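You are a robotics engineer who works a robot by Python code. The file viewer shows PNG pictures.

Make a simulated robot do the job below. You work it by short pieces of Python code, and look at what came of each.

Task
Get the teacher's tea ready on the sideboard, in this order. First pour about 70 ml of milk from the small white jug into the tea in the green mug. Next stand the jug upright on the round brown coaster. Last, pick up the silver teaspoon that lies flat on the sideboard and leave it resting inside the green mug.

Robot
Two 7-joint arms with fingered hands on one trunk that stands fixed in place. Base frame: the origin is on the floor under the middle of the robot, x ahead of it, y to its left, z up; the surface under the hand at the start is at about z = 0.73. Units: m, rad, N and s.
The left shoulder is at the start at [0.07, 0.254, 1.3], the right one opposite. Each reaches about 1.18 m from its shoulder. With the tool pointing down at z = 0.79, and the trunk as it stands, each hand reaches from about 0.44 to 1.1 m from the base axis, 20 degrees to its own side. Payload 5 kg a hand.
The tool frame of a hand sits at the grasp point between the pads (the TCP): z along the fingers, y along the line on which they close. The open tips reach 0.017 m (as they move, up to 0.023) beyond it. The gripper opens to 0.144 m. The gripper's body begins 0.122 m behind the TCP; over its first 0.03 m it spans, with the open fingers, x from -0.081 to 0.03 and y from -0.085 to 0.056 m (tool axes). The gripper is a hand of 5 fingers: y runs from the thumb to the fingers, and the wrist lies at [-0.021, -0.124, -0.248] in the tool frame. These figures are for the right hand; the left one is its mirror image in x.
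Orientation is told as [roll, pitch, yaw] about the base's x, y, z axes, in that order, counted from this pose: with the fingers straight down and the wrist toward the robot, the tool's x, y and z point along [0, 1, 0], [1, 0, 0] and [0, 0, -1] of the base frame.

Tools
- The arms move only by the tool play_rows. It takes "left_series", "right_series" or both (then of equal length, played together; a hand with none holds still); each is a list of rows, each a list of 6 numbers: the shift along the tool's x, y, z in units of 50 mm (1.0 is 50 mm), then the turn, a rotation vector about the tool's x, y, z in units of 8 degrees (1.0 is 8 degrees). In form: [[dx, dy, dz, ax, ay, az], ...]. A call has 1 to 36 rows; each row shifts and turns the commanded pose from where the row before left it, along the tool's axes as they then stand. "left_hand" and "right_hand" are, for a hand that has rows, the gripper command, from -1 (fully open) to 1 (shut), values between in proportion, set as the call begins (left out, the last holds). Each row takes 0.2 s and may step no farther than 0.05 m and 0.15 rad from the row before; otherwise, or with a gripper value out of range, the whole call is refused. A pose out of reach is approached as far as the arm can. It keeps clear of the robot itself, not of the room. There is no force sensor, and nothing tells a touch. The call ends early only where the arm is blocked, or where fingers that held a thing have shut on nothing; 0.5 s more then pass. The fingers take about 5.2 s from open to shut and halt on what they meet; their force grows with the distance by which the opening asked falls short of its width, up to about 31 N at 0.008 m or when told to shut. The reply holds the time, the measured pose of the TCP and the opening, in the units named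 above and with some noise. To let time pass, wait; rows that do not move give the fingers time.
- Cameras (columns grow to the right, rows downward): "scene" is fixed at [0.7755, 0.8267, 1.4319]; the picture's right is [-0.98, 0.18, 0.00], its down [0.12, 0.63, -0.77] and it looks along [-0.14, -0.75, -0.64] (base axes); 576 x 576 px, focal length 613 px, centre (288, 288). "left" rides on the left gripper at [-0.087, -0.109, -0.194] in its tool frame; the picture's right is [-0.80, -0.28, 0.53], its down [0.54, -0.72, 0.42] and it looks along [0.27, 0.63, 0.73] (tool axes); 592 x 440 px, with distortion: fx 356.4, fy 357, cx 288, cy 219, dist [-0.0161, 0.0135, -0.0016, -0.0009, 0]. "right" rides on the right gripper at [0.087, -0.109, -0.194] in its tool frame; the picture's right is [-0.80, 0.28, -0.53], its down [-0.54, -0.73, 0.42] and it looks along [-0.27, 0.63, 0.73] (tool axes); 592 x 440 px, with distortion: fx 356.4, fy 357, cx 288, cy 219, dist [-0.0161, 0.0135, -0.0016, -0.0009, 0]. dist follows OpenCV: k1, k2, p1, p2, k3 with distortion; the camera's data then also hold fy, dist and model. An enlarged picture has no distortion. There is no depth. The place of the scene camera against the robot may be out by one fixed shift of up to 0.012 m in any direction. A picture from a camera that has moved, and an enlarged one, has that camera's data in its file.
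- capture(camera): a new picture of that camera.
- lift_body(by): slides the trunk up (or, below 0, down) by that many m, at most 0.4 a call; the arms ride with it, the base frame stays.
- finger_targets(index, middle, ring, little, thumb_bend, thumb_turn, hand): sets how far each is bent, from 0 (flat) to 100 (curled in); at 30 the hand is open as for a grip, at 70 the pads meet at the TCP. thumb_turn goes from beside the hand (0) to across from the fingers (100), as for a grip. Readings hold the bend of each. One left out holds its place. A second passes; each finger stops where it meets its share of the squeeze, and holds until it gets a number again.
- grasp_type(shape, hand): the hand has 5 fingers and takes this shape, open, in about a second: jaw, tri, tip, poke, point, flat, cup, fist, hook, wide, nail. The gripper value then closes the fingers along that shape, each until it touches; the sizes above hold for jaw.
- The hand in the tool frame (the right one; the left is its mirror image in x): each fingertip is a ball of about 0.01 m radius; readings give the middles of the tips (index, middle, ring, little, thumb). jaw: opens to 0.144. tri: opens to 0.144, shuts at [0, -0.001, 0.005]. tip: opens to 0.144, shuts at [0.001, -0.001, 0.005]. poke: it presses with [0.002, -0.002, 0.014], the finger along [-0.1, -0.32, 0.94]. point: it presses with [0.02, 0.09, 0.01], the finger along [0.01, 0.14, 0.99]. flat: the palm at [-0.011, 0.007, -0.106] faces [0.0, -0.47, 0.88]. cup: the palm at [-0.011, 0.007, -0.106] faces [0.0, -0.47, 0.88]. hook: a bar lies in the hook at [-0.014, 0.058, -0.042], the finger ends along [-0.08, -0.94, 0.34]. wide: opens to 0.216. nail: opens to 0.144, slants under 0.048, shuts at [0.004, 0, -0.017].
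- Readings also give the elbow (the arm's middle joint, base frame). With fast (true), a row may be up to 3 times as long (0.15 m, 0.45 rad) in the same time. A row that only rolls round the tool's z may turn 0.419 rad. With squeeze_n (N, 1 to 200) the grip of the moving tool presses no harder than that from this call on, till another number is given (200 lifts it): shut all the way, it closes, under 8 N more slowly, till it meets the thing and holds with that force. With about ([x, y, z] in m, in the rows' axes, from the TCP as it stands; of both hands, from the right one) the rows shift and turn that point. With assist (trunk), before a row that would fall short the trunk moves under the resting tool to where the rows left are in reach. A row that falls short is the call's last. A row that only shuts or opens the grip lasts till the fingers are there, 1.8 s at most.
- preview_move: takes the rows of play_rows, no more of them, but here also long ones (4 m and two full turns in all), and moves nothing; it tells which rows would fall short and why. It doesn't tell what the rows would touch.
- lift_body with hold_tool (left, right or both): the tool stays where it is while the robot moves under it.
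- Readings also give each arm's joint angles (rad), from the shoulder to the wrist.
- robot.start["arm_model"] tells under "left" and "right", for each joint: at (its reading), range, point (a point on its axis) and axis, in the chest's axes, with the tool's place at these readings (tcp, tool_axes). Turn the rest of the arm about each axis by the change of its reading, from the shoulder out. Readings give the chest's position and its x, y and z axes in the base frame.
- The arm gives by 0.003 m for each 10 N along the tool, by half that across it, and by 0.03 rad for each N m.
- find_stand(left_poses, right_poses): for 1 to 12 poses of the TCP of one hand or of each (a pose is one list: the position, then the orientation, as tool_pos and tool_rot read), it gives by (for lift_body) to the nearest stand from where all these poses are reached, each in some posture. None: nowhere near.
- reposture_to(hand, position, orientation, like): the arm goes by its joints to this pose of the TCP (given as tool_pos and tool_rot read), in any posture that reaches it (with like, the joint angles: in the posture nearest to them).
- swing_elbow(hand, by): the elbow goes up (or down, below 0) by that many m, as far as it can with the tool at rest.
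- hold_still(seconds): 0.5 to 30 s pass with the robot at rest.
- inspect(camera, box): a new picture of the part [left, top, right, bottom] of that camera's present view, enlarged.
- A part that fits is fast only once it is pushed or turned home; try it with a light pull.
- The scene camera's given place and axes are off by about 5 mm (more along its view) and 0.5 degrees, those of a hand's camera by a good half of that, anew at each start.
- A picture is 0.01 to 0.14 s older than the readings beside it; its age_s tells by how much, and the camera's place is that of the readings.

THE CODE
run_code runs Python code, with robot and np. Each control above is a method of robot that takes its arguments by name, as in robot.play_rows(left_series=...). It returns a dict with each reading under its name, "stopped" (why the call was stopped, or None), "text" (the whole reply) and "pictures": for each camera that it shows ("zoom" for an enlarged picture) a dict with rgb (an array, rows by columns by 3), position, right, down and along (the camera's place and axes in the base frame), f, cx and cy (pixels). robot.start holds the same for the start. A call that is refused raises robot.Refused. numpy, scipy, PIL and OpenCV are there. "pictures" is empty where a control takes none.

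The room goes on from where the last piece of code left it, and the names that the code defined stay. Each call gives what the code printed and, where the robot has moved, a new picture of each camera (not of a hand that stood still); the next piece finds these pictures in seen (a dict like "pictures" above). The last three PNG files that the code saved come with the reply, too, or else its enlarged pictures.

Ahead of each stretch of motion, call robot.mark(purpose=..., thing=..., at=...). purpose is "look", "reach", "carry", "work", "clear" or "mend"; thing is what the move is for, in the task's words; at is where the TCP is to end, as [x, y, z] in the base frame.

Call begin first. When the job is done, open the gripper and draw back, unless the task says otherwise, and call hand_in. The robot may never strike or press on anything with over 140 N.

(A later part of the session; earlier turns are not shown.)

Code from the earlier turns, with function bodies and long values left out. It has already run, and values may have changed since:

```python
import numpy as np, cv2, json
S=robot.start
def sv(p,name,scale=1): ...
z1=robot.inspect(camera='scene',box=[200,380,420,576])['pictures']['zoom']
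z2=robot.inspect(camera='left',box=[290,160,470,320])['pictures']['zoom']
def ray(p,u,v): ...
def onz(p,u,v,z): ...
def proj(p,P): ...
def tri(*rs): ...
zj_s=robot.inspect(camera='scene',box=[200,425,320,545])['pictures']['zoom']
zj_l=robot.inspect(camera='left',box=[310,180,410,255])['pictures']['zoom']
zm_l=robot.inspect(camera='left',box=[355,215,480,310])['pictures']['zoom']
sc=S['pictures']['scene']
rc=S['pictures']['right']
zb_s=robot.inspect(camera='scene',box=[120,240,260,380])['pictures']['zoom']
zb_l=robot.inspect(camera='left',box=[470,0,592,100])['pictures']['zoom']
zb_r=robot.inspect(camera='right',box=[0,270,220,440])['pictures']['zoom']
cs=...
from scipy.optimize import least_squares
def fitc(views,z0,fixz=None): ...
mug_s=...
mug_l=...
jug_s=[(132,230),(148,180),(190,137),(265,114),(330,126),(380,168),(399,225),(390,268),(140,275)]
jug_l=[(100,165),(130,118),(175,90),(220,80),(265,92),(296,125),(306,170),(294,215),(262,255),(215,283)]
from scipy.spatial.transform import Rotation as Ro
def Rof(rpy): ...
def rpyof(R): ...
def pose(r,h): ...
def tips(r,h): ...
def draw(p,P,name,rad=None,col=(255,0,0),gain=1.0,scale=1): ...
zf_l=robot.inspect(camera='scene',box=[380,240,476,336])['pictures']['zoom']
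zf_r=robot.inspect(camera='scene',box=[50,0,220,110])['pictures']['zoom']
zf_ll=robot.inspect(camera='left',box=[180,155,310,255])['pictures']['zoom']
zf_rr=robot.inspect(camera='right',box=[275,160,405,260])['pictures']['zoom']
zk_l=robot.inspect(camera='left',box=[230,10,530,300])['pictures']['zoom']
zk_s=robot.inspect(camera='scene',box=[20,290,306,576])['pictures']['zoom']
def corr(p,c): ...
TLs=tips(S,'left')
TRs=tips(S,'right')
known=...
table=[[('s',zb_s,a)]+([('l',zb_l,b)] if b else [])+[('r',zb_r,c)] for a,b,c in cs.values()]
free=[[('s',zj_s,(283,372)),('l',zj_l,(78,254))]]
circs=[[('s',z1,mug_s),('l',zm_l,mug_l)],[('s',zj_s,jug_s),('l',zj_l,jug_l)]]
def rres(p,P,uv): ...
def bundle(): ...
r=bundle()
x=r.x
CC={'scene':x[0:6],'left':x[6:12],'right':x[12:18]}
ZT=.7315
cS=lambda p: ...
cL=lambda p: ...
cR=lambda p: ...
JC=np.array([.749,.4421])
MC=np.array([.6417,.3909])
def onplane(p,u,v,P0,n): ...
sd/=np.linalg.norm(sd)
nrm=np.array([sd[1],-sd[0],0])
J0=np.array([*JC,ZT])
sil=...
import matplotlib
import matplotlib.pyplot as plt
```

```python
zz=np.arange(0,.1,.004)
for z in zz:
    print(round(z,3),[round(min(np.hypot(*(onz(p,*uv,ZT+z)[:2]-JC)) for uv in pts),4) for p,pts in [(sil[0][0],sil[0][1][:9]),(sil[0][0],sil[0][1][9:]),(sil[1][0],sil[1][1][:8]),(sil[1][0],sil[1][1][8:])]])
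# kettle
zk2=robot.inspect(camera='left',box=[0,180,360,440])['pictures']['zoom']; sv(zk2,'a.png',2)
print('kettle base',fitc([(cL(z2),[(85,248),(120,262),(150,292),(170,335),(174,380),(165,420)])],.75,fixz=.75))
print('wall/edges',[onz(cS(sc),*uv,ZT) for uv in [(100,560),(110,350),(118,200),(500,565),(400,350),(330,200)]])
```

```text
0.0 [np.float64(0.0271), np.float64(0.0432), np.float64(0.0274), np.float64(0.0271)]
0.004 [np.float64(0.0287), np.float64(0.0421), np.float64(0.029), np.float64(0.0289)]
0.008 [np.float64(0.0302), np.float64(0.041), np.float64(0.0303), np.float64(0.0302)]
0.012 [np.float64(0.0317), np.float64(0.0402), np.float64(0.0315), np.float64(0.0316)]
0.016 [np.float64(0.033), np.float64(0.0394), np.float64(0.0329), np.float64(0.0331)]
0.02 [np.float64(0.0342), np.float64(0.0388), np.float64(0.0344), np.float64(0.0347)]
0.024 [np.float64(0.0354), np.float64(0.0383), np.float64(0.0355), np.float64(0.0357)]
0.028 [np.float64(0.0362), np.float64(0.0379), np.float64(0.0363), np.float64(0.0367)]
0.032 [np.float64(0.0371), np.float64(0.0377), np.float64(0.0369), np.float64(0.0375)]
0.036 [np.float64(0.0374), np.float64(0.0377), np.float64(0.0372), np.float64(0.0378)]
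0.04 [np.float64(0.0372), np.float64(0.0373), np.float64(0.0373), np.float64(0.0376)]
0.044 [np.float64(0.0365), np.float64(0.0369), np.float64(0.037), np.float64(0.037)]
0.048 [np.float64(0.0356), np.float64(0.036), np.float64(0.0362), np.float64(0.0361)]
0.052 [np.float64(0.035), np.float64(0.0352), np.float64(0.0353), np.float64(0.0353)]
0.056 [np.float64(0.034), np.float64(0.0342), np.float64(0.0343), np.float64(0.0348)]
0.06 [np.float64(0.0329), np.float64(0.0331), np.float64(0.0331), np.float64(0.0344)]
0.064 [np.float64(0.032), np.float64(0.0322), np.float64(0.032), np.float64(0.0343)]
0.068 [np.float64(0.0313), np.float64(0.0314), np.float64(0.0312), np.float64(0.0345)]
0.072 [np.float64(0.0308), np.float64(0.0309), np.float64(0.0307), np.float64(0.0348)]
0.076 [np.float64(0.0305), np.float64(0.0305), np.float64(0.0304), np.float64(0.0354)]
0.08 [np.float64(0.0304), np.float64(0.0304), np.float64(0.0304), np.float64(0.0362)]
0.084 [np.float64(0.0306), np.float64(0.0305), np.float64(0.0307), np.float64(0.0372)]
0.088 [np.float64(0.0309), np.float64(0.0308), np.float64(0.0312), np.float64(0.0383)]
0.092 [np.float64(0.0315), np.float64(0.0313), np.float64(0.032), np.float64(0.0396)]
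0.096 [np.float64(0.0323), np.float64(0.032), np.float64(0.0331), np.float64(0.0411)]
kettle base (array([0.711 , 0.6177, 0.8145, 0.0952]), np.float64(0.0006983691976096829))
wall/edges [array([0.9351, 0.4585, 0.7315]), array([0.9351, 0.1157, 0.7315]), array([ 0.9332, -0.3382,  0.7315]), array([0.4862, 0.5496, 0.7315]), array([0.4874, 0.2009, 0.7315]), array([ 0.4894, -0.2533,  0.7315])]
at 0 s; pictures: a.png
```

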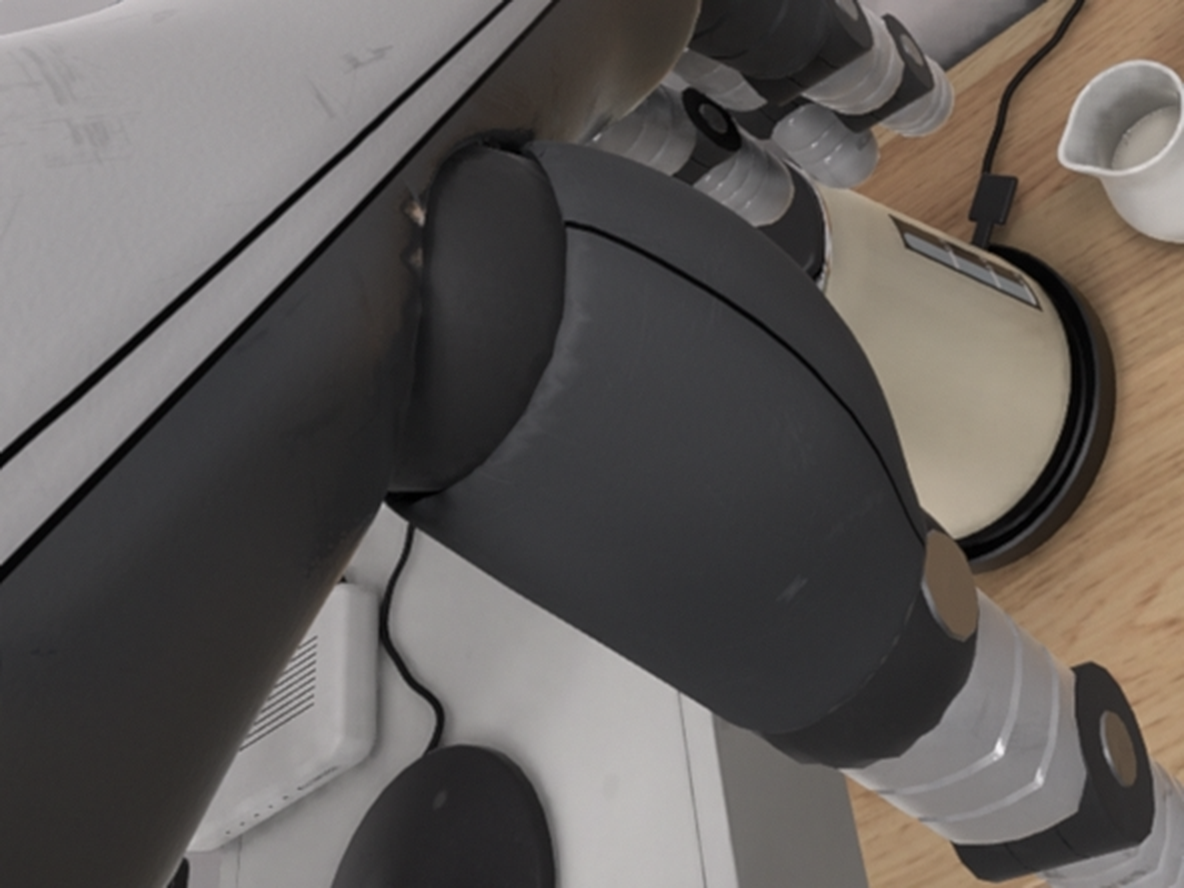

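```python
# jug model (frame: a=lateral, b=toward spout, c=up)
pz=np.array([0,.004,.012,.02,.028,.034,.039,.044,.052,.06,.068,.076,.084,.092,.098])
pr=np.array([.0265,.0285,.0315,.0343,.0364,.0373,.0374,.0368,.0351,.033,.0312,.030,.0297,.0303,.0312])
# rim outline
for uv in [(283,378),(283,363),(255,368),(310,368),(215,342),(345,325),(175,320),(375,290)]:
    P=onz(cS(zj_s),*uv,.8295)-J0; print(uv,P@nrm,P@sd)
for uv in [(72,254),(84,254),(90,274),(80,220),(150,291),(93,185)]:
    P=onz(cL(zj_l),*uv,.8295)-J0; print(uv,P@nrm,P@sd)
def jugvox(wall=.0038,floor=.005):
    g=np.arange(-.045,.045,.001)+.0005; gz=np.arange(floor,.098,.001)+.0005
    A,B,Cz=np.meshgrid(g,g,gz,indexing='ij')
    ang=np.abs(np.arctan2(A,B))
    rin=np.interp(Cz,pz,pr)-wall+.008*np.exp(-(ang/.35)**2)*np.clip((Cz-.075)/.023,0,1)**2
    m=np.hypot(A,B)<rin
    return A[m],B[m],Cz[m]
for wall,floor in [(.0038,.005),(.003,.004),(.0045,.007)]:
    A,B,Cz=jugvox(wall,floor)
    V0=(Cz<.048).sum()*1e-3
    lipb=.0312-wall+.008
    print('V0',V0,[(t,round((((Cz-.098)*np.cos(np.radians(t))-(B-lipb)*np.sin(np.radians(t)))<0).sum()*1e-3)) for t in range(45,95,5)])
AM=S['arm_model']; CP=np.array(S['chest position']); CA=np.array(S['chest axes']).T
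def fk(h,q,full=False):
    m=AM[h]; R=np.eye(3); t=np.zeros(3); pts=[]
    for a,p,ax,qq in zip(m['at'],m['point'],m['axis'],q):
        p=np.array(p); ax=np.array(ax)/np.linalg.norm(ax); pts.append(CP+CA@(R@p+t))
        Ri=Ro.from_rotvec(ax*(qq-a)).as_matrix(); t=t+R@(p-Ri@p); R=R@Ri
    P=CP+CA@(R@np.array(m['tcp'])+t); RR=CA@R@np.array(m['tool_axes']).T
    return (P,RR,np.array(pts)) if full else (P,RR)
def ik(h,P,R,q0,w=.003):
    rg=np.array(AM[h]['range']); q0=np.clip(q0,rg[:,0]+.021,rg[:,1]-.021)
    def res(q):
        p,r=fk(h,q); return np.r_[p-P,.2*Ro.from_matrix(r@R.T).as_rotvec(),w*(q-q0)]
    s=least_squares(res,q0,bounds=(rg[:,0]+.02,rg[:,1]-.02)); return s.x,np.linalg.norm(s.fun[:3]),np.linalg.norm(s.fun[3:6])/.2
print(fk('right',S['right_joint angles'],True))
Rz=lambda d:Ro.from_euler('z',d,degrees=True).as_matrix()
def Rgrasp(al,yaw):
    a=np.radians(al); z=np.array([0,np.cos(a),-np.sin(a)]); y=np.array([1.,0,0]); return Rz(yaw)@np.stack([np.cross(y,z),y,z],1)
RJ0=np.stack([nrm,sd,[0,0,1]],1)
LIP=np.array([0,.038,.098])
def jugpose_pour(yaw,tilt,back=.018,h=.015):
    RJ=Rz(yaw)@Ro.from_euler('x',-tilt,degrees=True).as_matrix()
    lip=np.array([*MC,.8255+h])-back*Rz(yaw)[:,1]
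    return lip-RJ@LIP,RJ
q0=np.array(S['right_joint angles'])
for al,yg in [(35,0),(35,10),(45,0),(45,10)]:
    Rg=Rgrasp(al,yg); Pg=J0+[0,0,.05]
    q,e1,e2=ik('right',Pg,Rg,q0); print('grasp',al,yg,q,round(e1,4),round(e2,3))
    for yp in (-20,0,20,40,60):
        qq=q;out=[]
        for t in (40,60,80):
            pj,RJ=jugpose_pour(yp,t)
            qq,e1,e2=ik('right',pj+RJ@RJ0.T@(Pg-J0),RJ@RJ0.T@Rg,qq); out.append(round(e1,4))
        print('   ',yp,out,qq,fk('right',qq,True)[2][5])
```

```text
(283, 378) 8.135414814542673e-05 0.038833984758511506
(283, 363) -0.00031348768710617896 0.03518630849081165
(255, 368) 0.0059694232868334075 0.03550816005259192
(310, 368) -0.00611260120772359 0.037271173038962796
(215, 342) 0.014178886121621834 0.027829769186357222
(345, 325) -0.01511942540880496 0.02781519249390317
(175, 320) 0.022593906464914503 0.021041269803668074
(375, 290) -0.02295858047930352 0.019991298205654817
(72, 254) 0.0013067877021153064 0.03885628251586319
(84, 254) -0.0007972911802100164 0.03573517077675254
(90, 274) -0.007544516627063256 0.036339682072742
(80, 220) 0.009774764514170704 0.03306755338625598
(150, 291) -0.02230036224040397 0.023024657626309477
(93, 185) 0.017726028872818086 0.02579485785557882
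V0 130.636 [(45, 165), (50, 145), (55, 121), (60, 94), (65, 69), (70, 46), (75, 26), (80, 11), (85, 2), (90, 0)]
V0 139.544 [(45, 173), (50, 152), (55, 126), (60, 98), (65, 71), (70, 47), (75, 27), (80, 11), (85, 2), (90, 0)]
V0 121.024 [(45, 157), (50, 137), (55, 114), (60, 89), (65, 65), (70, 43), (75, 25), (80, 11), (85, 2), (90, 0)]
(array([ 0.8267, -0.0528,  1.117 ]), array([[ 0.0016,  1.    ,  0.0037],
       [ 1.    , -0.0015,  0.002 ],
       [ 0.002 ,  0.0037, -1.    ]]), array([[ 0.0705, -0.1716,  1.3   ],
       [ 0.0705, -0.2536,  1.3   ],
       [ 0.1861, -0.2694,  1.2219],
       [ 0.4747, -0.2888,  1.064 ],
       [ 0.568 , -0.2218,  1.1485],
       [ 0.7016, -0.0743,  1.3646],
       [ 0.7348, -0.0743,  1.3209]]))
grasp 35 0 [ 0.5044 -0.3814 -0.6364  0.9526  0.2151 -0.4893  0.9582] 0.0001 0.0
    -20 [np.float64(0.0), np.float64(0.0001), np.float64(0.0222)] [ 1.1958 -0.3814 -1.568   1.1162  0.6543 -1.8997  1.5858] [0.5252 0.3813 1.1222]
    0 [np.float64(0.0), np.float64(0.0), np.float64(0.008)] [ 1.169  -0.3814 -1.5618  1.1137  0.4978 -1.7937  1.2554] [0.5223 0.3811 1.1121]
    20 [np.float64(0.0), np.float64(0.0), np.float64(0.0)] [ 0.9061 -0.3814 -1.2476  1.1557  0.0277 -1.6865  0.7123] [0.5293 0.3636 1.1085]
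    40 [np.float64(0.0), np.float64(0.0), np.float64(0.0)] [ 0.9007 -0.3043 -1.2289  1.2381  0.1096 -1.4766  0.4245] [0.5454 0.3269 1.1085]
    60 [np.float64(0.0), np.float64(0.0), np.float64(0.0)] [ 0.8357 -0.2851 -1.1057  1.2541  0.1853 -1.2856  0.0101] [0.5731 0.2979 1.1086]
grasp 35 10 [ 0.5789 -0.3814 -0.5829  0.8519  0.6227 -0.5341  0.5063] 0.0001 0.0
    -20 [np.float64(0.0), np.float64(0.0001), np.float64(0.0183)] [ 1.2443 -0.3814 -1.5664  1.0452  0.8344 -1.8242  1.5088] [0.562  0.3755 1.1354]
    0 [np.float64(0.0), np.float64(0.0), np.float64(0.0091)] [ 1.2282 -0.3814 -1.5618  1.0439  0.7037 -1.7279  1.1699] [0.5604 0.3753 1.129 ]
    20 [np.float64(0.0), np.float64(0.0), np.float64(0.0007)] [ 1.1799 -0.3814 -1.4994  1.0277  0.5706 -1.6139  0.8107] [0.5675 0.3728 1.125 ]
    40 [np.float64(0.0), np.float64(0.0), np.float64(0.0)] [ 0.9739 -0.3725 -1.2122  1.0809  0.2604 -1.5217  0.3143] [0.578  0.3505 1.1249]
    60 [np.float64(0.0001), np.float64(0.0), np.float64(0.0)] [ 0.9672 -0.3423 -1.1792  1.0952  0.3596 -1.3577 -0.0301] [0.5957 0.3311 1.1249]
grasp 45 0 [ 0.568  -0.3809 -0.731   0.9597  0.0558 -0.6526  1.1149] 0.0001 0.0
    -20 [np.float64(0.0), np.float64(0.005), np.float64(0.0373)] [ 1.1936 -0.3814 -1.5706  1.1108  0.6484 -1.9343  1.4965] [0.5266 0.3809 1.1194]
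    0 [np.float64(0.0), np.float64(0.0), np.float64(0.0223)] [ 1.1502 -0.3814 -1.5687  1.128   0.4349 -1.8376  1.1655] [0.5119 0.382  1.1035]
    20 [np.float64(0.0), np.float64(0.0), np.float64(0.0066)] [ 1.126  -0.3814 -1.5648  1.1187  0.3189 -1.6912  0.8748] [0.5113 0.3814 1.0926]
    40 [np.float64(0.0), np.float64(0.0), np.float64(0.0)] [ 0.9327 -0.344  -1.335   1.1864  0.0326 -1.5223  0.4308] [0.5193 0.3563 1.0901]
    60 [np.float64(0.0), np.float64(0.0), np.float64(0.0)] [ 0.8733 -0.2764 -1.2455  1.2684  0.0824 -1.2946  0.0844] [0.5386 0.3166 1.0901]
grasp 45 10 [ 0.6205 -0.3808 -0.6736  0.8837  0.371  -0.64    0.7318] 0.0001 0.0
    -20 [np.float64(0.0), np.float64(0.0005), np.float64(0.0332)] [ 1.2394 -0.3814 -1.57    1.0488  0.8159 -1.8627  1.4214] [0.5593 0.3758 1.1321]
    0 [np.float64(0.0), np.float64(0.0), np.float64(0.0228)] [ 1.2087 -0.3814 -1.5683  1.0706  0.6305 -1.777   1.0884] [0.5456 0.3778 1.1211]
    20 [np.float64(0.0), np.float64(0.0), np.float64(0.0113)] [ 1.1879 -0.3814 -1.5667  1.0704  0.5183 -1.6471  0.7802] [0.5421 0.3778 1.1118]
    40 [np.float64(0.0), np.float64(0.0), np.float64(0.0005)] [ 1.142  -0.3814 -1.5117  1.0544  0.425  -1.5034  0.4507] [0.5484 0.3757 1.1071]
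    60 [np.float64(0.0), np.float64(0.0), np.float64(0.0)] [ 0.9249 -0.3541 -1.2242  1.1341  0.1826 -1.3739 -0.0515] [0.559  0.3461 1.107 ]
at 0 s; pictures: none, as the robot has not moved
```

```python
from scipy.spatial.transform import Slerp
from scipy.interpolate import PchipInterpolator
def rows_from(P0,Rr0,poses):
    rows=[];P,R=P0,Rr0
    for P1,R1 in poses:
        rows.append([float(v) for v in np.r_[R.T@(P1-P)/.05,Ro.from_matrix(R.T@R1).as_rotvec()/np.radians(8)]]); P,R=P1,R1
    return rows
def ease(n):
    s=np.arange(1,n+1)/n; return s*s*(3-2*s)
def path(wps,n,knots=None):
    Ps=np.array([w[0] for w in wps]); Rs=Ro.from_matrix([w[1] for w in wps])
    if knots is None:
        d=[np.linalg.norm(Ps[i+1]-Ps[i])+.15*(Rs[i].inv()*Rs[i+1]).magnitude()+1e-6 for i in range(len(wps)-1)]
        knots=np.r_[0,np.cumsum(d)]/np.sum(d)
    knots=np.array(knots,float); knots[-1]=1
    f=PchipInterpolator(knots,Ps); sl=Slerp(knots,Rs)
    return [(f(s),sl(min(s,1)).as_matrix()) for s in ease(n)]
def mx(rows):
    r=np.array(rows); return np.linalg.norm(r[:,:3],axis=1).max()*.05,np.linalg.norm(r[:,3:],axis=1).max()*np.radians(8)
cur=pose(S,'right')
Rg=Rgrasp(45,12); G=J0+[0,0,.047]; Pg=G-Rg@[-.002,0,.011]
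Ppre=Pg-Rg[:,2]*.085+[.002,0,.02]
def toolfromjug(pj,RJ): return pj+RJ@RJ0.T@(Pg-J0),RJ@RJ0.T@Rg
for yp in (30,45,60):
    seq=[(Ppre,Rg),(Pg,Rg),(Pg+[0,0,.115],Rg)]+[toolfromjug(*jugpose_pour(yp,t,h=h)) for t,h in ((35,.06),(50,.02),(72,.015))]
    r=robot.preview_move(right_series=rows_from(*cur,seq)); print(yp,r['text'])
    P,R=seq[-1]; print(P,P+R@[.087,-.109,-.194],P+R@[-.021,-.124,-.248])
```

```text
30 every row is in reach
right fingertips at the last pose, as now bent (base frame): [[0.739, 0.378, 0.844], [0.755, 0.361, 0.854], [0.769, 0.349, 0.869], [0.777, 0.345, 0.902], [0.613, 0.283, 0.889]]
[0.6788 0.3299 0.8696] [0.5248 0.4233 1.0265] [0.5728 0.3682 1.1238]
45 every row is in reach
right fingertips at the last pose, as now bent (base frame): [[0.739, 0.404, 0.844], [0.759, 0.391, 0.854], [0.775, 0.383, 0.869], [0.785, 0.382, 0.902], [0.642, 0.279, 0.889]]
[0.6933 0.3415 0.8696] [0.5204 0.3919 1.0265] [0.5811 0.3511 1.1238]
60 every row is in reach
right fingertips at the last pose, as now bent (base frame): [[0.732, 0.428, 0.845], [0.755, 0.421, 0.854], [0.773, 0.418, 0.869], [0.782, 0.419, 0.902], [0.671, 0.282, 0.889]]
[0.7043 0.3566 0.8696] [0.5242 0.3605 1.0265] [0.5934 0.3368 1.1238]
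at 0 s; pictures: scene
```

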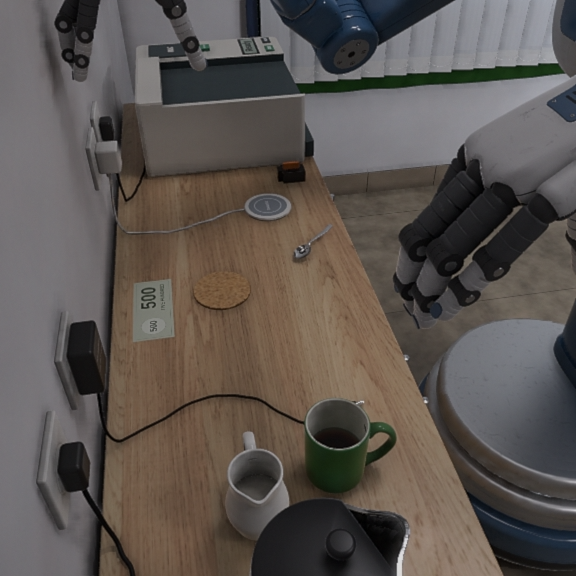

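```python
print('adapter corner',tri(ray(cS(zk_s),283/2,250/2),ray(cL(zk_l),462/2,172/2)))
CMD={'right':pose(S,'right'),'left':pose(S,'left')}
LAST=S
def show(r,h='right'):
    P,R=pose(r,h); print('t',r['clock'],'stopped',r['stopped'],'pos',P,'err',P-CMD[h][0],'rot err',Ro.from_matrix(R@CMD[h][1].T).as_rotvec(),'w',r[h+'_grip_width'],'bend',r[h+'_bend'],'\n q',r[h+'_joint angles'],'chest',r['chest position'],'\n tips',r[h+'_fingertips'])
def play(poses,h='right',**kw):
    global LAST
    rows=rows_from(*CMD[h],poses)
    r=robot.play_rows(**{h+'_series':rows},**kw); LAST=r
    CMD[h]=poses[-1]; show(r,h)
    if r['stopped']: print(r['text'])
    return r
Rm=Slerp([0,1],Ro.from_matrix([cur[1],Rg]))(.65).as_matrix()
ps=path([cur,(np.array([.772,.2,1.02]),Rm),(Ppre,Rg)],20)
rows=rows_from(*cur,ps); print(mx(rows)); print(robot.preview_move(right_series=rows)['text'])
robot.mark(purpose='reach',thing='small white jug',at=[float(v) for v in Pg])
r=play(ps,right_hand=-.33)
```

```text
adapter corner (array([0.913 , 0.3242, 0.9322]), [0.00016180546530983239, 0.000161805465309724])
(np.float64(0.036309268463645926), np.float64(0.07055294401647669))
every row is in reach
right fingertips at the last pose, as now bent (base frame): [[0.843, 0.403, 0.873], [0.847, 0.387, 0.855], [0.852, 0.367, 0.843], [0.856, 0.333, 0.845], [0.684, 0.362, 0.868]]
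t 5.2 stopped None pos [0.7665 0.3791 0.8706] err [0.0017 0.002  0.0028] rot err [ 0.0037  0.0049 -0.0054] w 0.0971 bend [44.0, 43.0, 43.0, 44.0, 43.0, 99.0] 
 q [0.925, -0.035, -1.199, 1.19, 0.679, -0.667, 1.215] chest [0.0063, 0.0047, 1.2997] 
 tips [[0.0087, 0.0575, 0.0059], [-0.0157, 0.0581, 0.0056], [-0.0391, 0.0592, -0.0003], [-0.0615, 0.0624, -0.0176], [0.0001, -0.0588, 0.0042]]
at 5 s; pictures: scene, right
```

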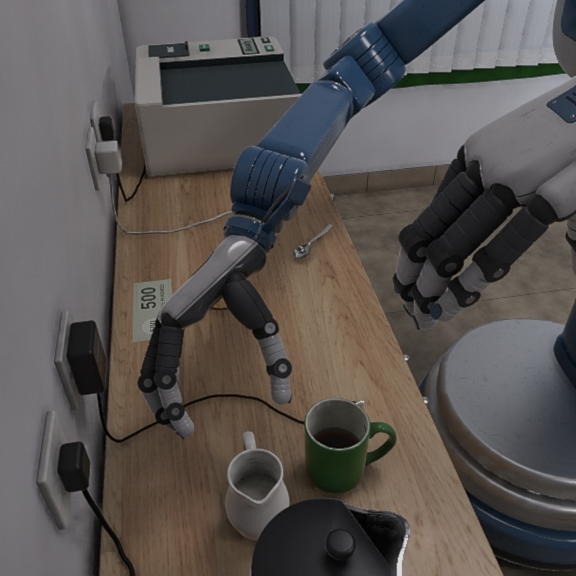

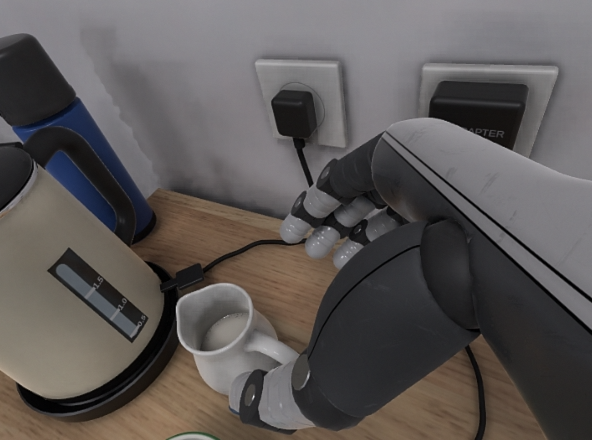

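```python
def circ(c,r,n=60):
    a=np.linspace(0,2*np.pi,n,endpoint=False); return np.array(c)+np.stack([r*np.cos(a),r*np.sin(a),0*a],1)
hb=np.array([(-.031,.082),(-.0423,.0894),(-.0547,.0905),(-.0652,.083),(-.0708,.07),(-.0678,.054),(-.059,.04),(-.047,.0315),(-.0374,.0287)])
def jugpts():
    a=np.linspace(-np.pi,np.pi,72,endpoint=False); rr=.0312+.0077*np.exp(-(a/.3)**2)
    return np.vstack([np.stack([rr*np.sin(a),rr*np.cos(a),0*a+.098],1),circ([0,0,.038],.0374,36),circ([0,0,0],.027,24),np.c_[np.zeros(len(hb)),hb]])
JP=jugpts()
a_s=robot.inspect(camera='scene',box=[130,250,420,540])['pictures']['zoom']
a_r=robot.inspect(camera='right',box=[140,270,366,440])['pictures']['zoom']
a_l=robot.capture(camera='left')['pictures']['left']
W=np.vstack([J0+JP@RJ0.T,circ([*MC,.8258],.0395),tips(LAST,'right')])
draw(cS(a_s),W,'a.png',gain=1.4,scale=2); draw(cR(a_r),W,'b.png',gain=1.3,scale=2); draw(cL(a_l),W,'c.png',gain=1.2,scale=2)
```

```text
at 5 s; pictures: a.png, b.png, c.png
```

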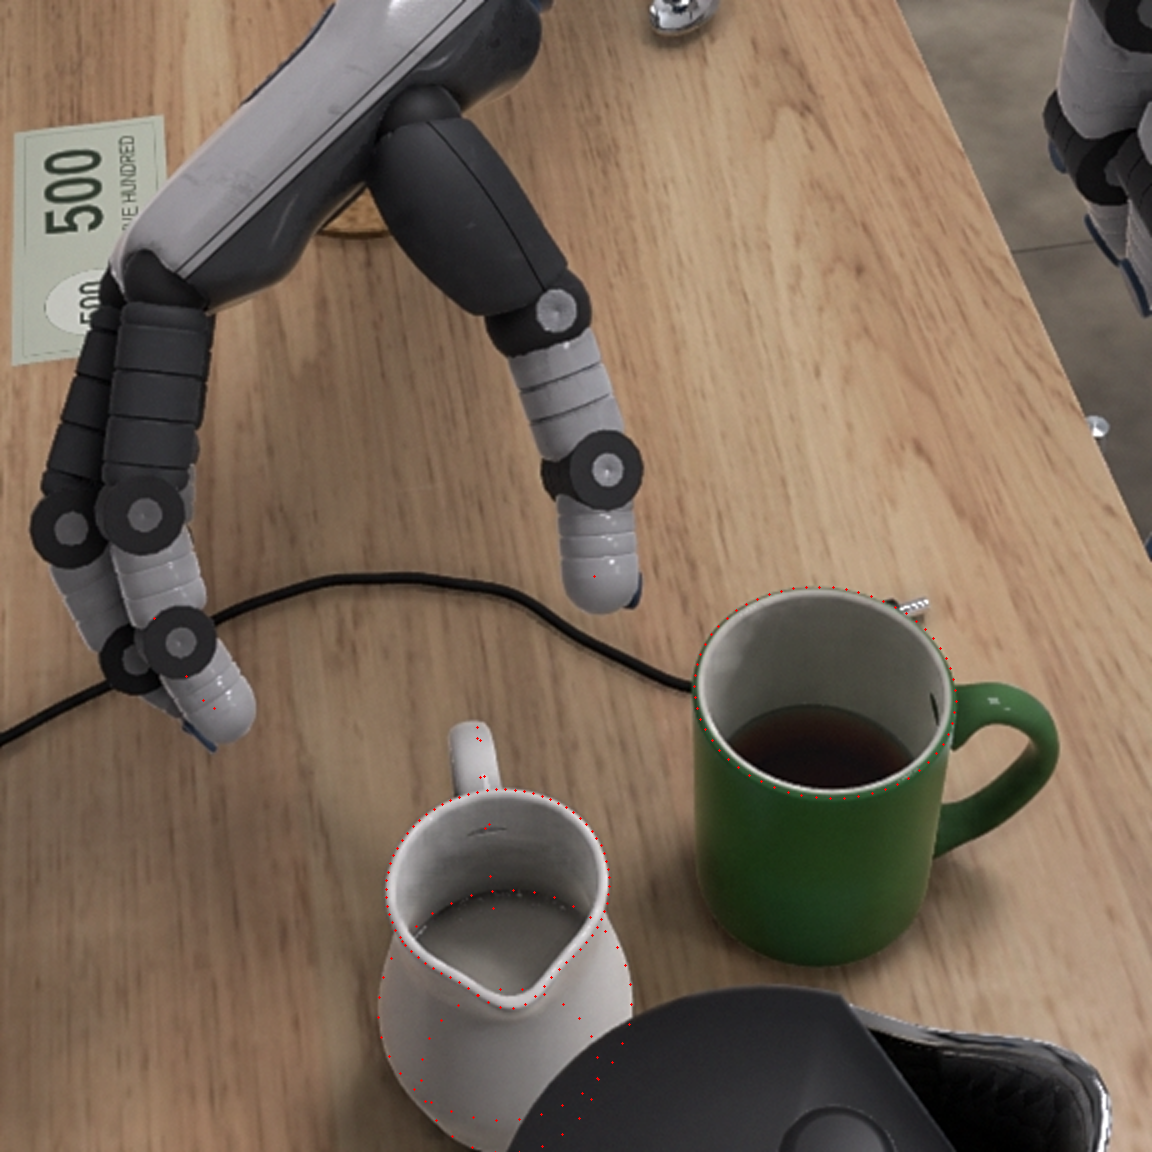

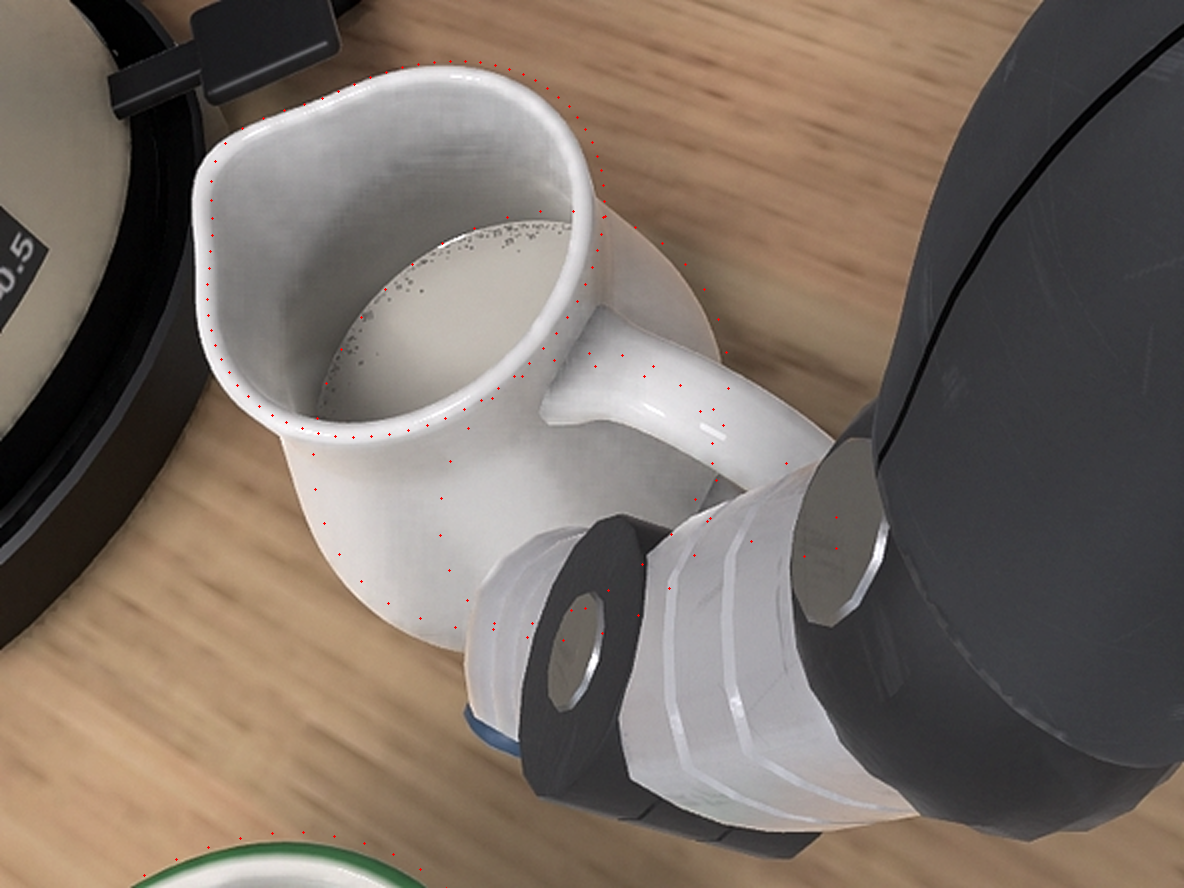

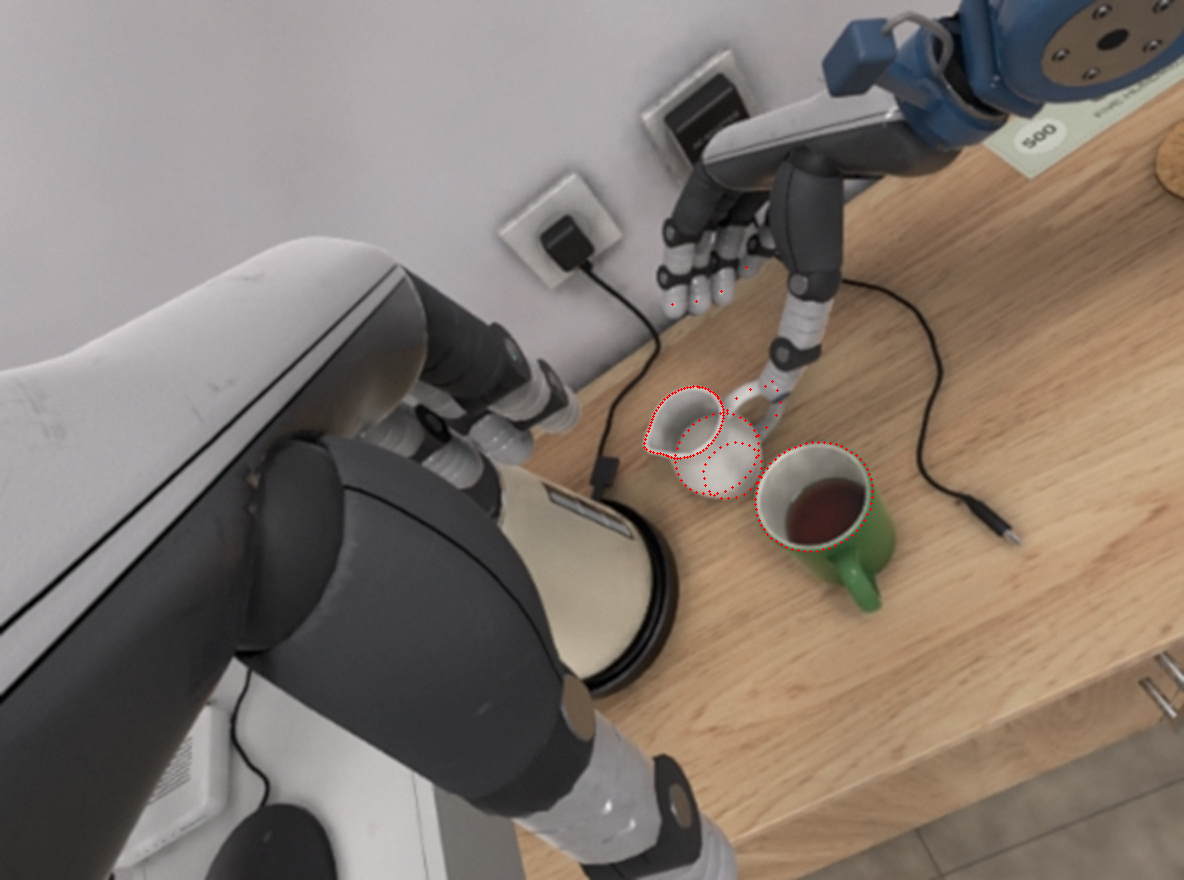

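```python
def avgpose(h='right',n=6):
    Ps=[];Rs=[]
    for i in range(n):
        r=robot.capture(camera='scene'); P,R=pose(r,h); Ps.append(P);Rs.append(R)
    return np.mean(Ps,0),Ro.from_matrix(Rs).mean().as_matrix(),np.std(Ps,0)
try:
    P,R,s=avgpose(); print(P,s,P-CMD['right'][0],Ro.from_matrix(R@CMD['right'][1].T).as_rotvec())
except Exception as e: print('E',e, robot.capture(camera='scene').keys())
P,R=pose(LAST,'right')
for nm,uv in [('tDIP',(607,468)),('tMCP',(555,310)),('tMCPin',(487,320)),('thenar',(420,275)),('iDIP',(180,642)),('iPIP',(143,514))]:
    print(nm,R.T@(onplane(cS(a_s),uv[0]/2,uv[1]/2,P+R[:,0]*.008,R[:,0])-P))
sv(seen['right'],'a.png',.3)
```

```text
E 'right_tool_pos' dict_keys(['stopped', 'text', 'taken', 'pictures'])
tDIP [ 0.008  -0.0694 -0.0255]
tMCP [ 0.008  -0.0673 -0.0742]
tMCPin [ 0.008  -0.0468 -0.0768]
thenar [ 0.008  -0.0313 -0.0946]
iDIP [ 0.008   0.0616 -0.0143]
iPIP [ 0.008   0.0622 -0.0511]
at 5 s; pictures: a.png
```

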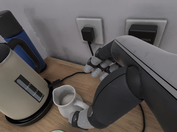

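```python
for nm,uv,ul,ur in [('tDIP',(607,468),(781,354),(577,650)),('tMCP',(555,310),(799,284),(838,530)),('iDIP',(180,642),(663,277),None),('iPIP',(143,514),(669,231),None)]:
    rs=[ray(cS(a_s),uv[0]/2,uv[1]/2),ray(cL(a_l),ul[0]/2,ul[1]/2)]+([ray(cR(a_r),ur[0]/2,ur[1]/2)] if ur else [])
    Q,e=tri(*rs); t=R.T@(Q-P); 
    Pg=G-Rg@[-.002,0,.005]; Wq=Pg+Rg@t
    print(nm,t,np.round(e,4),'at grasp',Wq,'to mug wall',np.hypot(*(Wq[:2]-MC))-.0395)
cp=[]
for i in range(5):
    p=robot.capture(camera='right')['pictures']['right']; cp.append(np.r_[p['position'],p['along']])
print(np.array(cp))
print(R.T@(LAST['pictures']['right']['position']-P) if 'right' in LAST['pictures'] else None)
P1,R1=pose(S,'right'); print(R1.T@(rc['position']-P1))
sv(seen['right'],'a.png',.3)
```

```text
tDIP [ 0.0128 -0.069  -0.0257] [0.0008 0.0003 0.0011] at grasp [0.6839 0.4167 0.8106] to mug wall 0.00995521166378427
tMCP [ 0.0171 -0.066  -0.0739] [0.0011 0.0007 0.0012] at grasp [0.6932 0.387  0.8478] to mug wall 0.012133778284302933
iDIP [ 0.0192  0.0625 -0.0156] [0.0004 0.0004] at grasp [0.8101 0.4555 0.8081] to mug wall 0.14086838095822227
iPIP [ 0.0226  0.0634 -0.0521] [0.0006 0.0006] at grasp [0.8158 0.4328 0.8363] to mug wall 0.1395779420163303
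[[ 0.6745  0.2816  1.0684  0.5444  0.4508 -0.7074]
 [ 0.6745  0.2816  1.0684  0.5444  0.4508 -0.7074]
 [ 0.6745  0.2816  1.0684  0.5444  0.4508 -0.7074]
 [ 0.6745  0.2816  1.0684  0.5444  0.4508 -0.7074]
 [ 0.6745  0.2816  1.0684  0.5444  0.4508 -0.7074]]
None
[ 0.0857 -0.1073 -0.1947]
at 5 s; pictures: a.png
```

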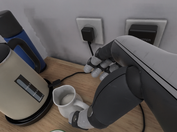

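```python
Ry=lambda d:Ro.from_euler('y',d,degrees=True).as_matrix()
dz=np.linspace(0,.098,99); dr=np.interp(dz,pz,pr)
def djug(Q): return np.min(np.hypot(np.hypot(*(Q[:2]-JC))-dr,Q[2]-ZT-dz))
def dmug(Q): return np.hypot(np.hypot(*(Q[:2]-MC))-.0395,max(0,Q[2]-.8258))
HW=J0+np.c_[np.zeros(len(hb)),hb]@RJ0.T
def dhan(Q): return np.min(np.linalg.norm(HW-Q,axis=1))-.006
T=np.array(LAST['right_fingertips']); 
for yaw,lean,hg,oy,op in [(12,0,.047,0,.097),(17,7,.051,.001,.092),(17,8,.052,.002,.092),(15,9,.052,.002,.092),(20,7,.051,.002,.092)]:
    Rg=Rz(yaw)@Ry(lean)@Rgrasp(45,0); Pg=J0+[0,0,hg]-Rg@[-.002,-oy,.005]
    d=(.097-op)/2; Tt=T.copy(); Tt[:4,1]-=d; Tt[4,1]+=d
    th=np.array([Tt[4],[.0128,-.069+.75*d,-.0257],[-.007,-.061+.75*d,-.026],[.017,-.066+.4*d,-.074],[-.004,-.054+.4*d,-.076],[0,-.045,-.105]])
    f=lambda t,s=0:Pg+Rg@t-Rg[:,2]*s
    print(yaw,lean,hg,oy,'tips->jug',np.array([djug(f(t))-.01 for t in Tt]),'h',np.array([f(t)[2]-ZT for t in Tt]),
      '\n   thumb->mug',np.array([min(dmug(f(t,s)) for s in np.arange(0,.08,.005))-.011 for t in th]),'thumb->handle',np.array([min(dhan(f(t,s)) for s in np.arange(0,.08,.005))-.014 for t in th]))
```

```text
12 0 0.047 0 tips->jug [0.0129 0.0115 0.0201 0.0393 0.0126] h [0.0539 0.0369 0.0245 0.0209 0.0491] 
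   thumb->mug [ 0.0063 -0.0038  0.0041  0.0142  0.0196  0.0451] thumb->handle [0.0261 0.0394 0.0269 0.0393 0.0226 0.033 ]
17 7 0.051 0.001 tips->jug [0.0112 0.0084 0.0166 0.0363 0.0109] h [0.0511 0.0341 0.0216 0.0177 0.0598] 
   thumb->mug [0.0142 0.0057 0.0121 0.0323 0.0368 0.0637] thumb->handle [0.0147 0.03   0.0157 0.0331 0.0154 0.0333]
17 8 0.052 0.002 tips->jug [0.0122 0.0091 0.017  0.0366 0.0102] h [0.0509 0.034  0.0216 0.0175 0.0616] 
   thumb->mug [0.0155 0.0074 0.0136 0.0351 0.0391 0.0662] thumb->handle [0.0137 0.0292 0.0143 0.0328 0.015  0.0339]
15 9 0.052 0.002 tips->jug [0.0119 0.0088 0.0168 0.0364 0.0103] h [0.0499 0.033  0.0206 0.0165 0.0625] 
   thumb->mug [0.0158 0.008  0.013  0.0354 0.038  0.0652] thumb->handle [0.015  0.0304 0.0156 0.0339 0.0159 0.0341]
20 7 0.051 0.002 tips->jug [0.0122 0.0094 0.0175 0.037  0.0099] h [0.0509 0.0339 0.0215 0.0176 0.0597] 
   thumb->mug [0.0152 0.0071 0.0149 0.035  0.0411 0.0679] thumb->handle [0.0111 0.0266 0.0119 0.0303 0.0129 0.0327]
at 5 s; pictures: none, as the robot has not moved
```

```python
def blend(r,k,h='right'):
    P,R=pose(r,h); Pc,Rc=CMD[h]
    CMD[h]=(Pc+k*(P-Pc),Ro.from_rotvec(k*Ro.from_matrix(R@Rc.T).as_rotvec()).as_matrix()@Rc)
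blend(LAST,.6)
Rg=Rz(17)@Ry(8)@Rgrasp(45,0); Pg=J0+[0,0,.054]-Rg@[-.002,-.002,.005]
ps=path([CMD['right'],(Pg-Rg[:,2]*.045+[0,0,.006],Rg),(Pg,Rg)],12)
r=play(ps,right_hand=-.265)
a_s=robot.inspect(camera='scene',box=[150,340,386,576])['pictures']['zoom']
a_r=robot.capture(camera='right')['pictures']['right']
a_l=robot.inspect(camera='left',box=[280,130,480,310])['pictures']['zoom']
W=np.vstack([J0+JP@RJ0.T,circ([*MC,.8258],.0395),tips(LAST,'right')])
draw(cS(a_s),W,'a.png',gain=1.4,scale=1.5); draw(cL(a_l),W,'c.png',gain=1.2,scale=1.5)
print([round(djug(t)-.01,4) for t in tips(LAST,'right')])
```

```text
t 8.8 stopped None pos [0.7522 0.438  0.7913] err [ 0.     -0.0029  0.0012] rot err [-0.0027 -0.0025 -0.0002] w 0.0911 bend [45.0, 45.0, 45.0, 44.0, 45.0, 99.0] 
 q [1.063, -0.22, -1.501, 0.768, 1.253, -0.475, 0.941] chest [0.0065, 0.0052, 1.2997] 
 tips [[0.0071, 0.0557, 0.0059], [-0.0165, 0.0564, 0.0057], [-0.0388, 0.057, -0.0001], [-0.0612, 0.0599, -0.0174], [0.0002, -0.0569, 0.0042]]
[np.float64(0.0119), np.float64(0.0096), np.float64(0.0172), np.float64(0.0372), np.float64(0.0124)]
at 9 s; pictures: scene, right, a.png, c.png
```

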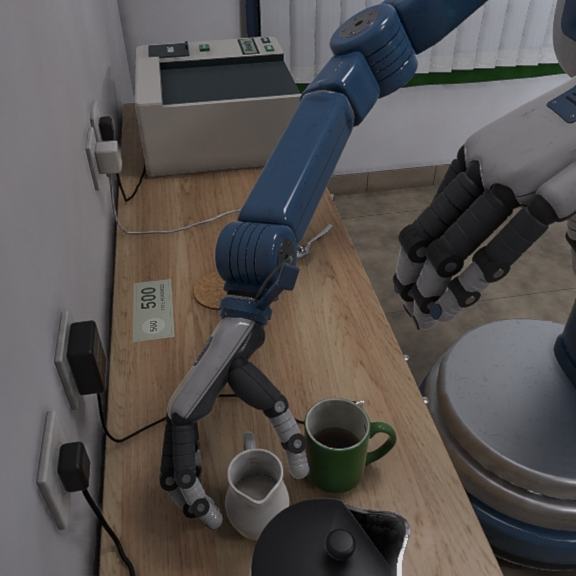

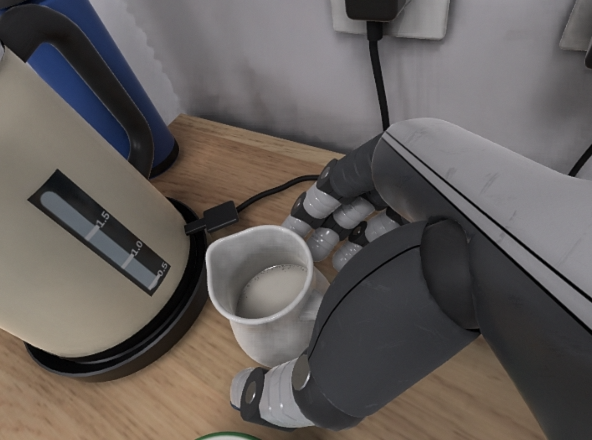

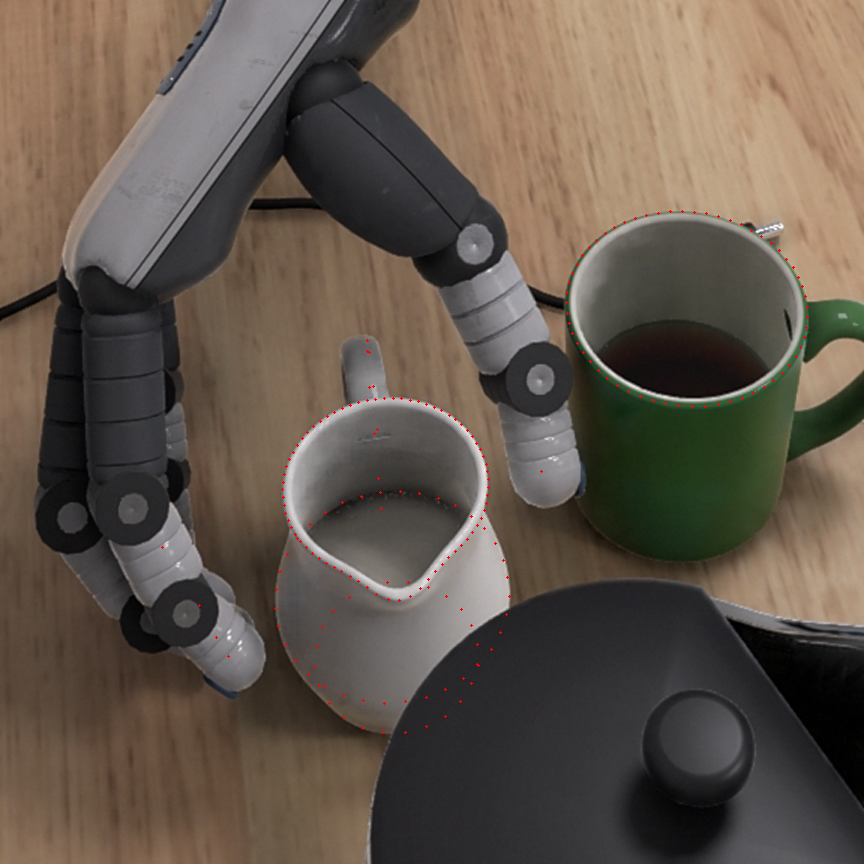

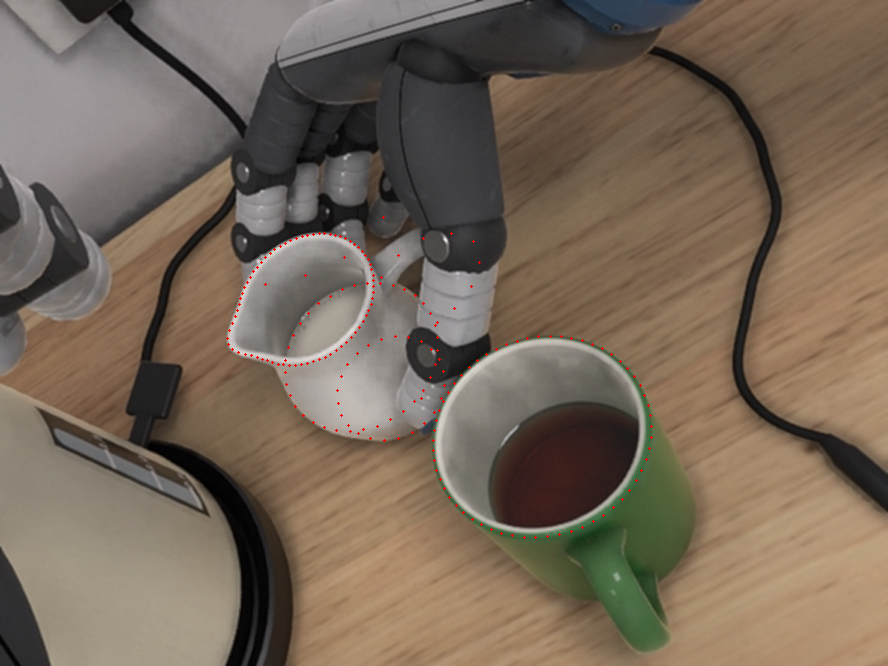

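```python
r=robot.finger_targets(index=64,middle=64,thumb_bend=64,hand='right'); LAST=r; show(r); print(r['text'])
a_s=robot.inspect(camera='scene',box=[150,340,386,576])['pictures']['zoom']
g_r=robot.inspect(camera='right',box=[180,200,420,380])['pictures']['zoom']
W=np.vstack([J0+JP@RJ0.T,circ([*MC,.8258],.0395),tips(LAST,'right')])
draw(cS(a_s),W,'a.png',gain=1.4,scale=1.5); draw(cR(g_r),W,'c.png',gain=1.2,scale=1.5)
print([round(djug(t)-.01,4) for t in tips(LAST,'right')])
```

```text
t 10.0 stopped None pos [0.7518 0.4375 0.7935] err [-0.0004 -0.0034  0.0034] rot err [ 0.001  -0.0045 -0.0007] w 0.0658 bend [49.0, 46.0, 45.0, 44.0, 64.0, 100.0] 
 q [1.065, -0.22, -1.501, 0.771, 1.251, -0.475, 0.946] chest [0.0053, 0.0039, 1.301] 
 tips [[0.0107, 0.0462, 0.0078], [-0.0171, 0.0504, 0.0096], [-0.0388, 0.057, -0.0001], [-0.0612, 0.0599, -0.0174], [0.0031, -0.0364, 0.0089]]
clock: 10.0
left_tool_pos: [0.5233, 0.4545, 1.0848]
left_tool_rot: [-0.001, 0.003, 0.0]
left_grip_width: 0.1436
left_shape: jaw
left_bend: [30.0, 30.0, 30.0, 30.0, 30.0, 97.0]
left_fingertips: [[-0.0093, 0.081, 0.0047], [0.0165, 0.0821, 0.0058], [0.0389, 0.0831, 0.0007], [0.0611, 0.0803, -0.0267], [-0.0002, -0.0828, 0.0027]]
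left_joint angles: [0.01, 1.045, 0.403, 2.402, 1.072, -1.682, 0.532]
left_elbow: [0.1037, 0.6655, 1.077]
right_tool_pos: [0.7518, 0.4375, 0.7935]
right_tool_rot: [0.785, 0.135, 0.296]
right_grip_width: 0.0658
right_shape: fingers
right_bend: [49.0, 46.0, 45.0, 44.0, 64.0, 100.0]
right_fingertips: [[0.0107, 0.0462, 0.0078], [-0.0171, 0.0504, 0.0096], [-0.0388, 0.057, -0.0001], [-0.0612, 0.0599, -0.0174], [0.0031, -0.0364, 0.0089]]
right_joint angles: [1.065, -0.22, -1.501, 0.771, 1.251, -0.475, 0.946]
right_elbow: [0.4644, -0.1191, 1.0854]
trunk travel left (down, up): [-0.398, 0.542]
chest position: [0.0053, 0.0039, 1.301]
chest axes: [[1.0, 0.0, -0.004], [0.0, 1.0, -0.003], [0.004, 0.003, 1.0]]
[np.float64(0.004), np.float64(0.0025), np.float64(0.0167), np.float64(0.0368), np.float64(-0.007)]
at 10 s; pictures: scene, right, a.png, c.png
```

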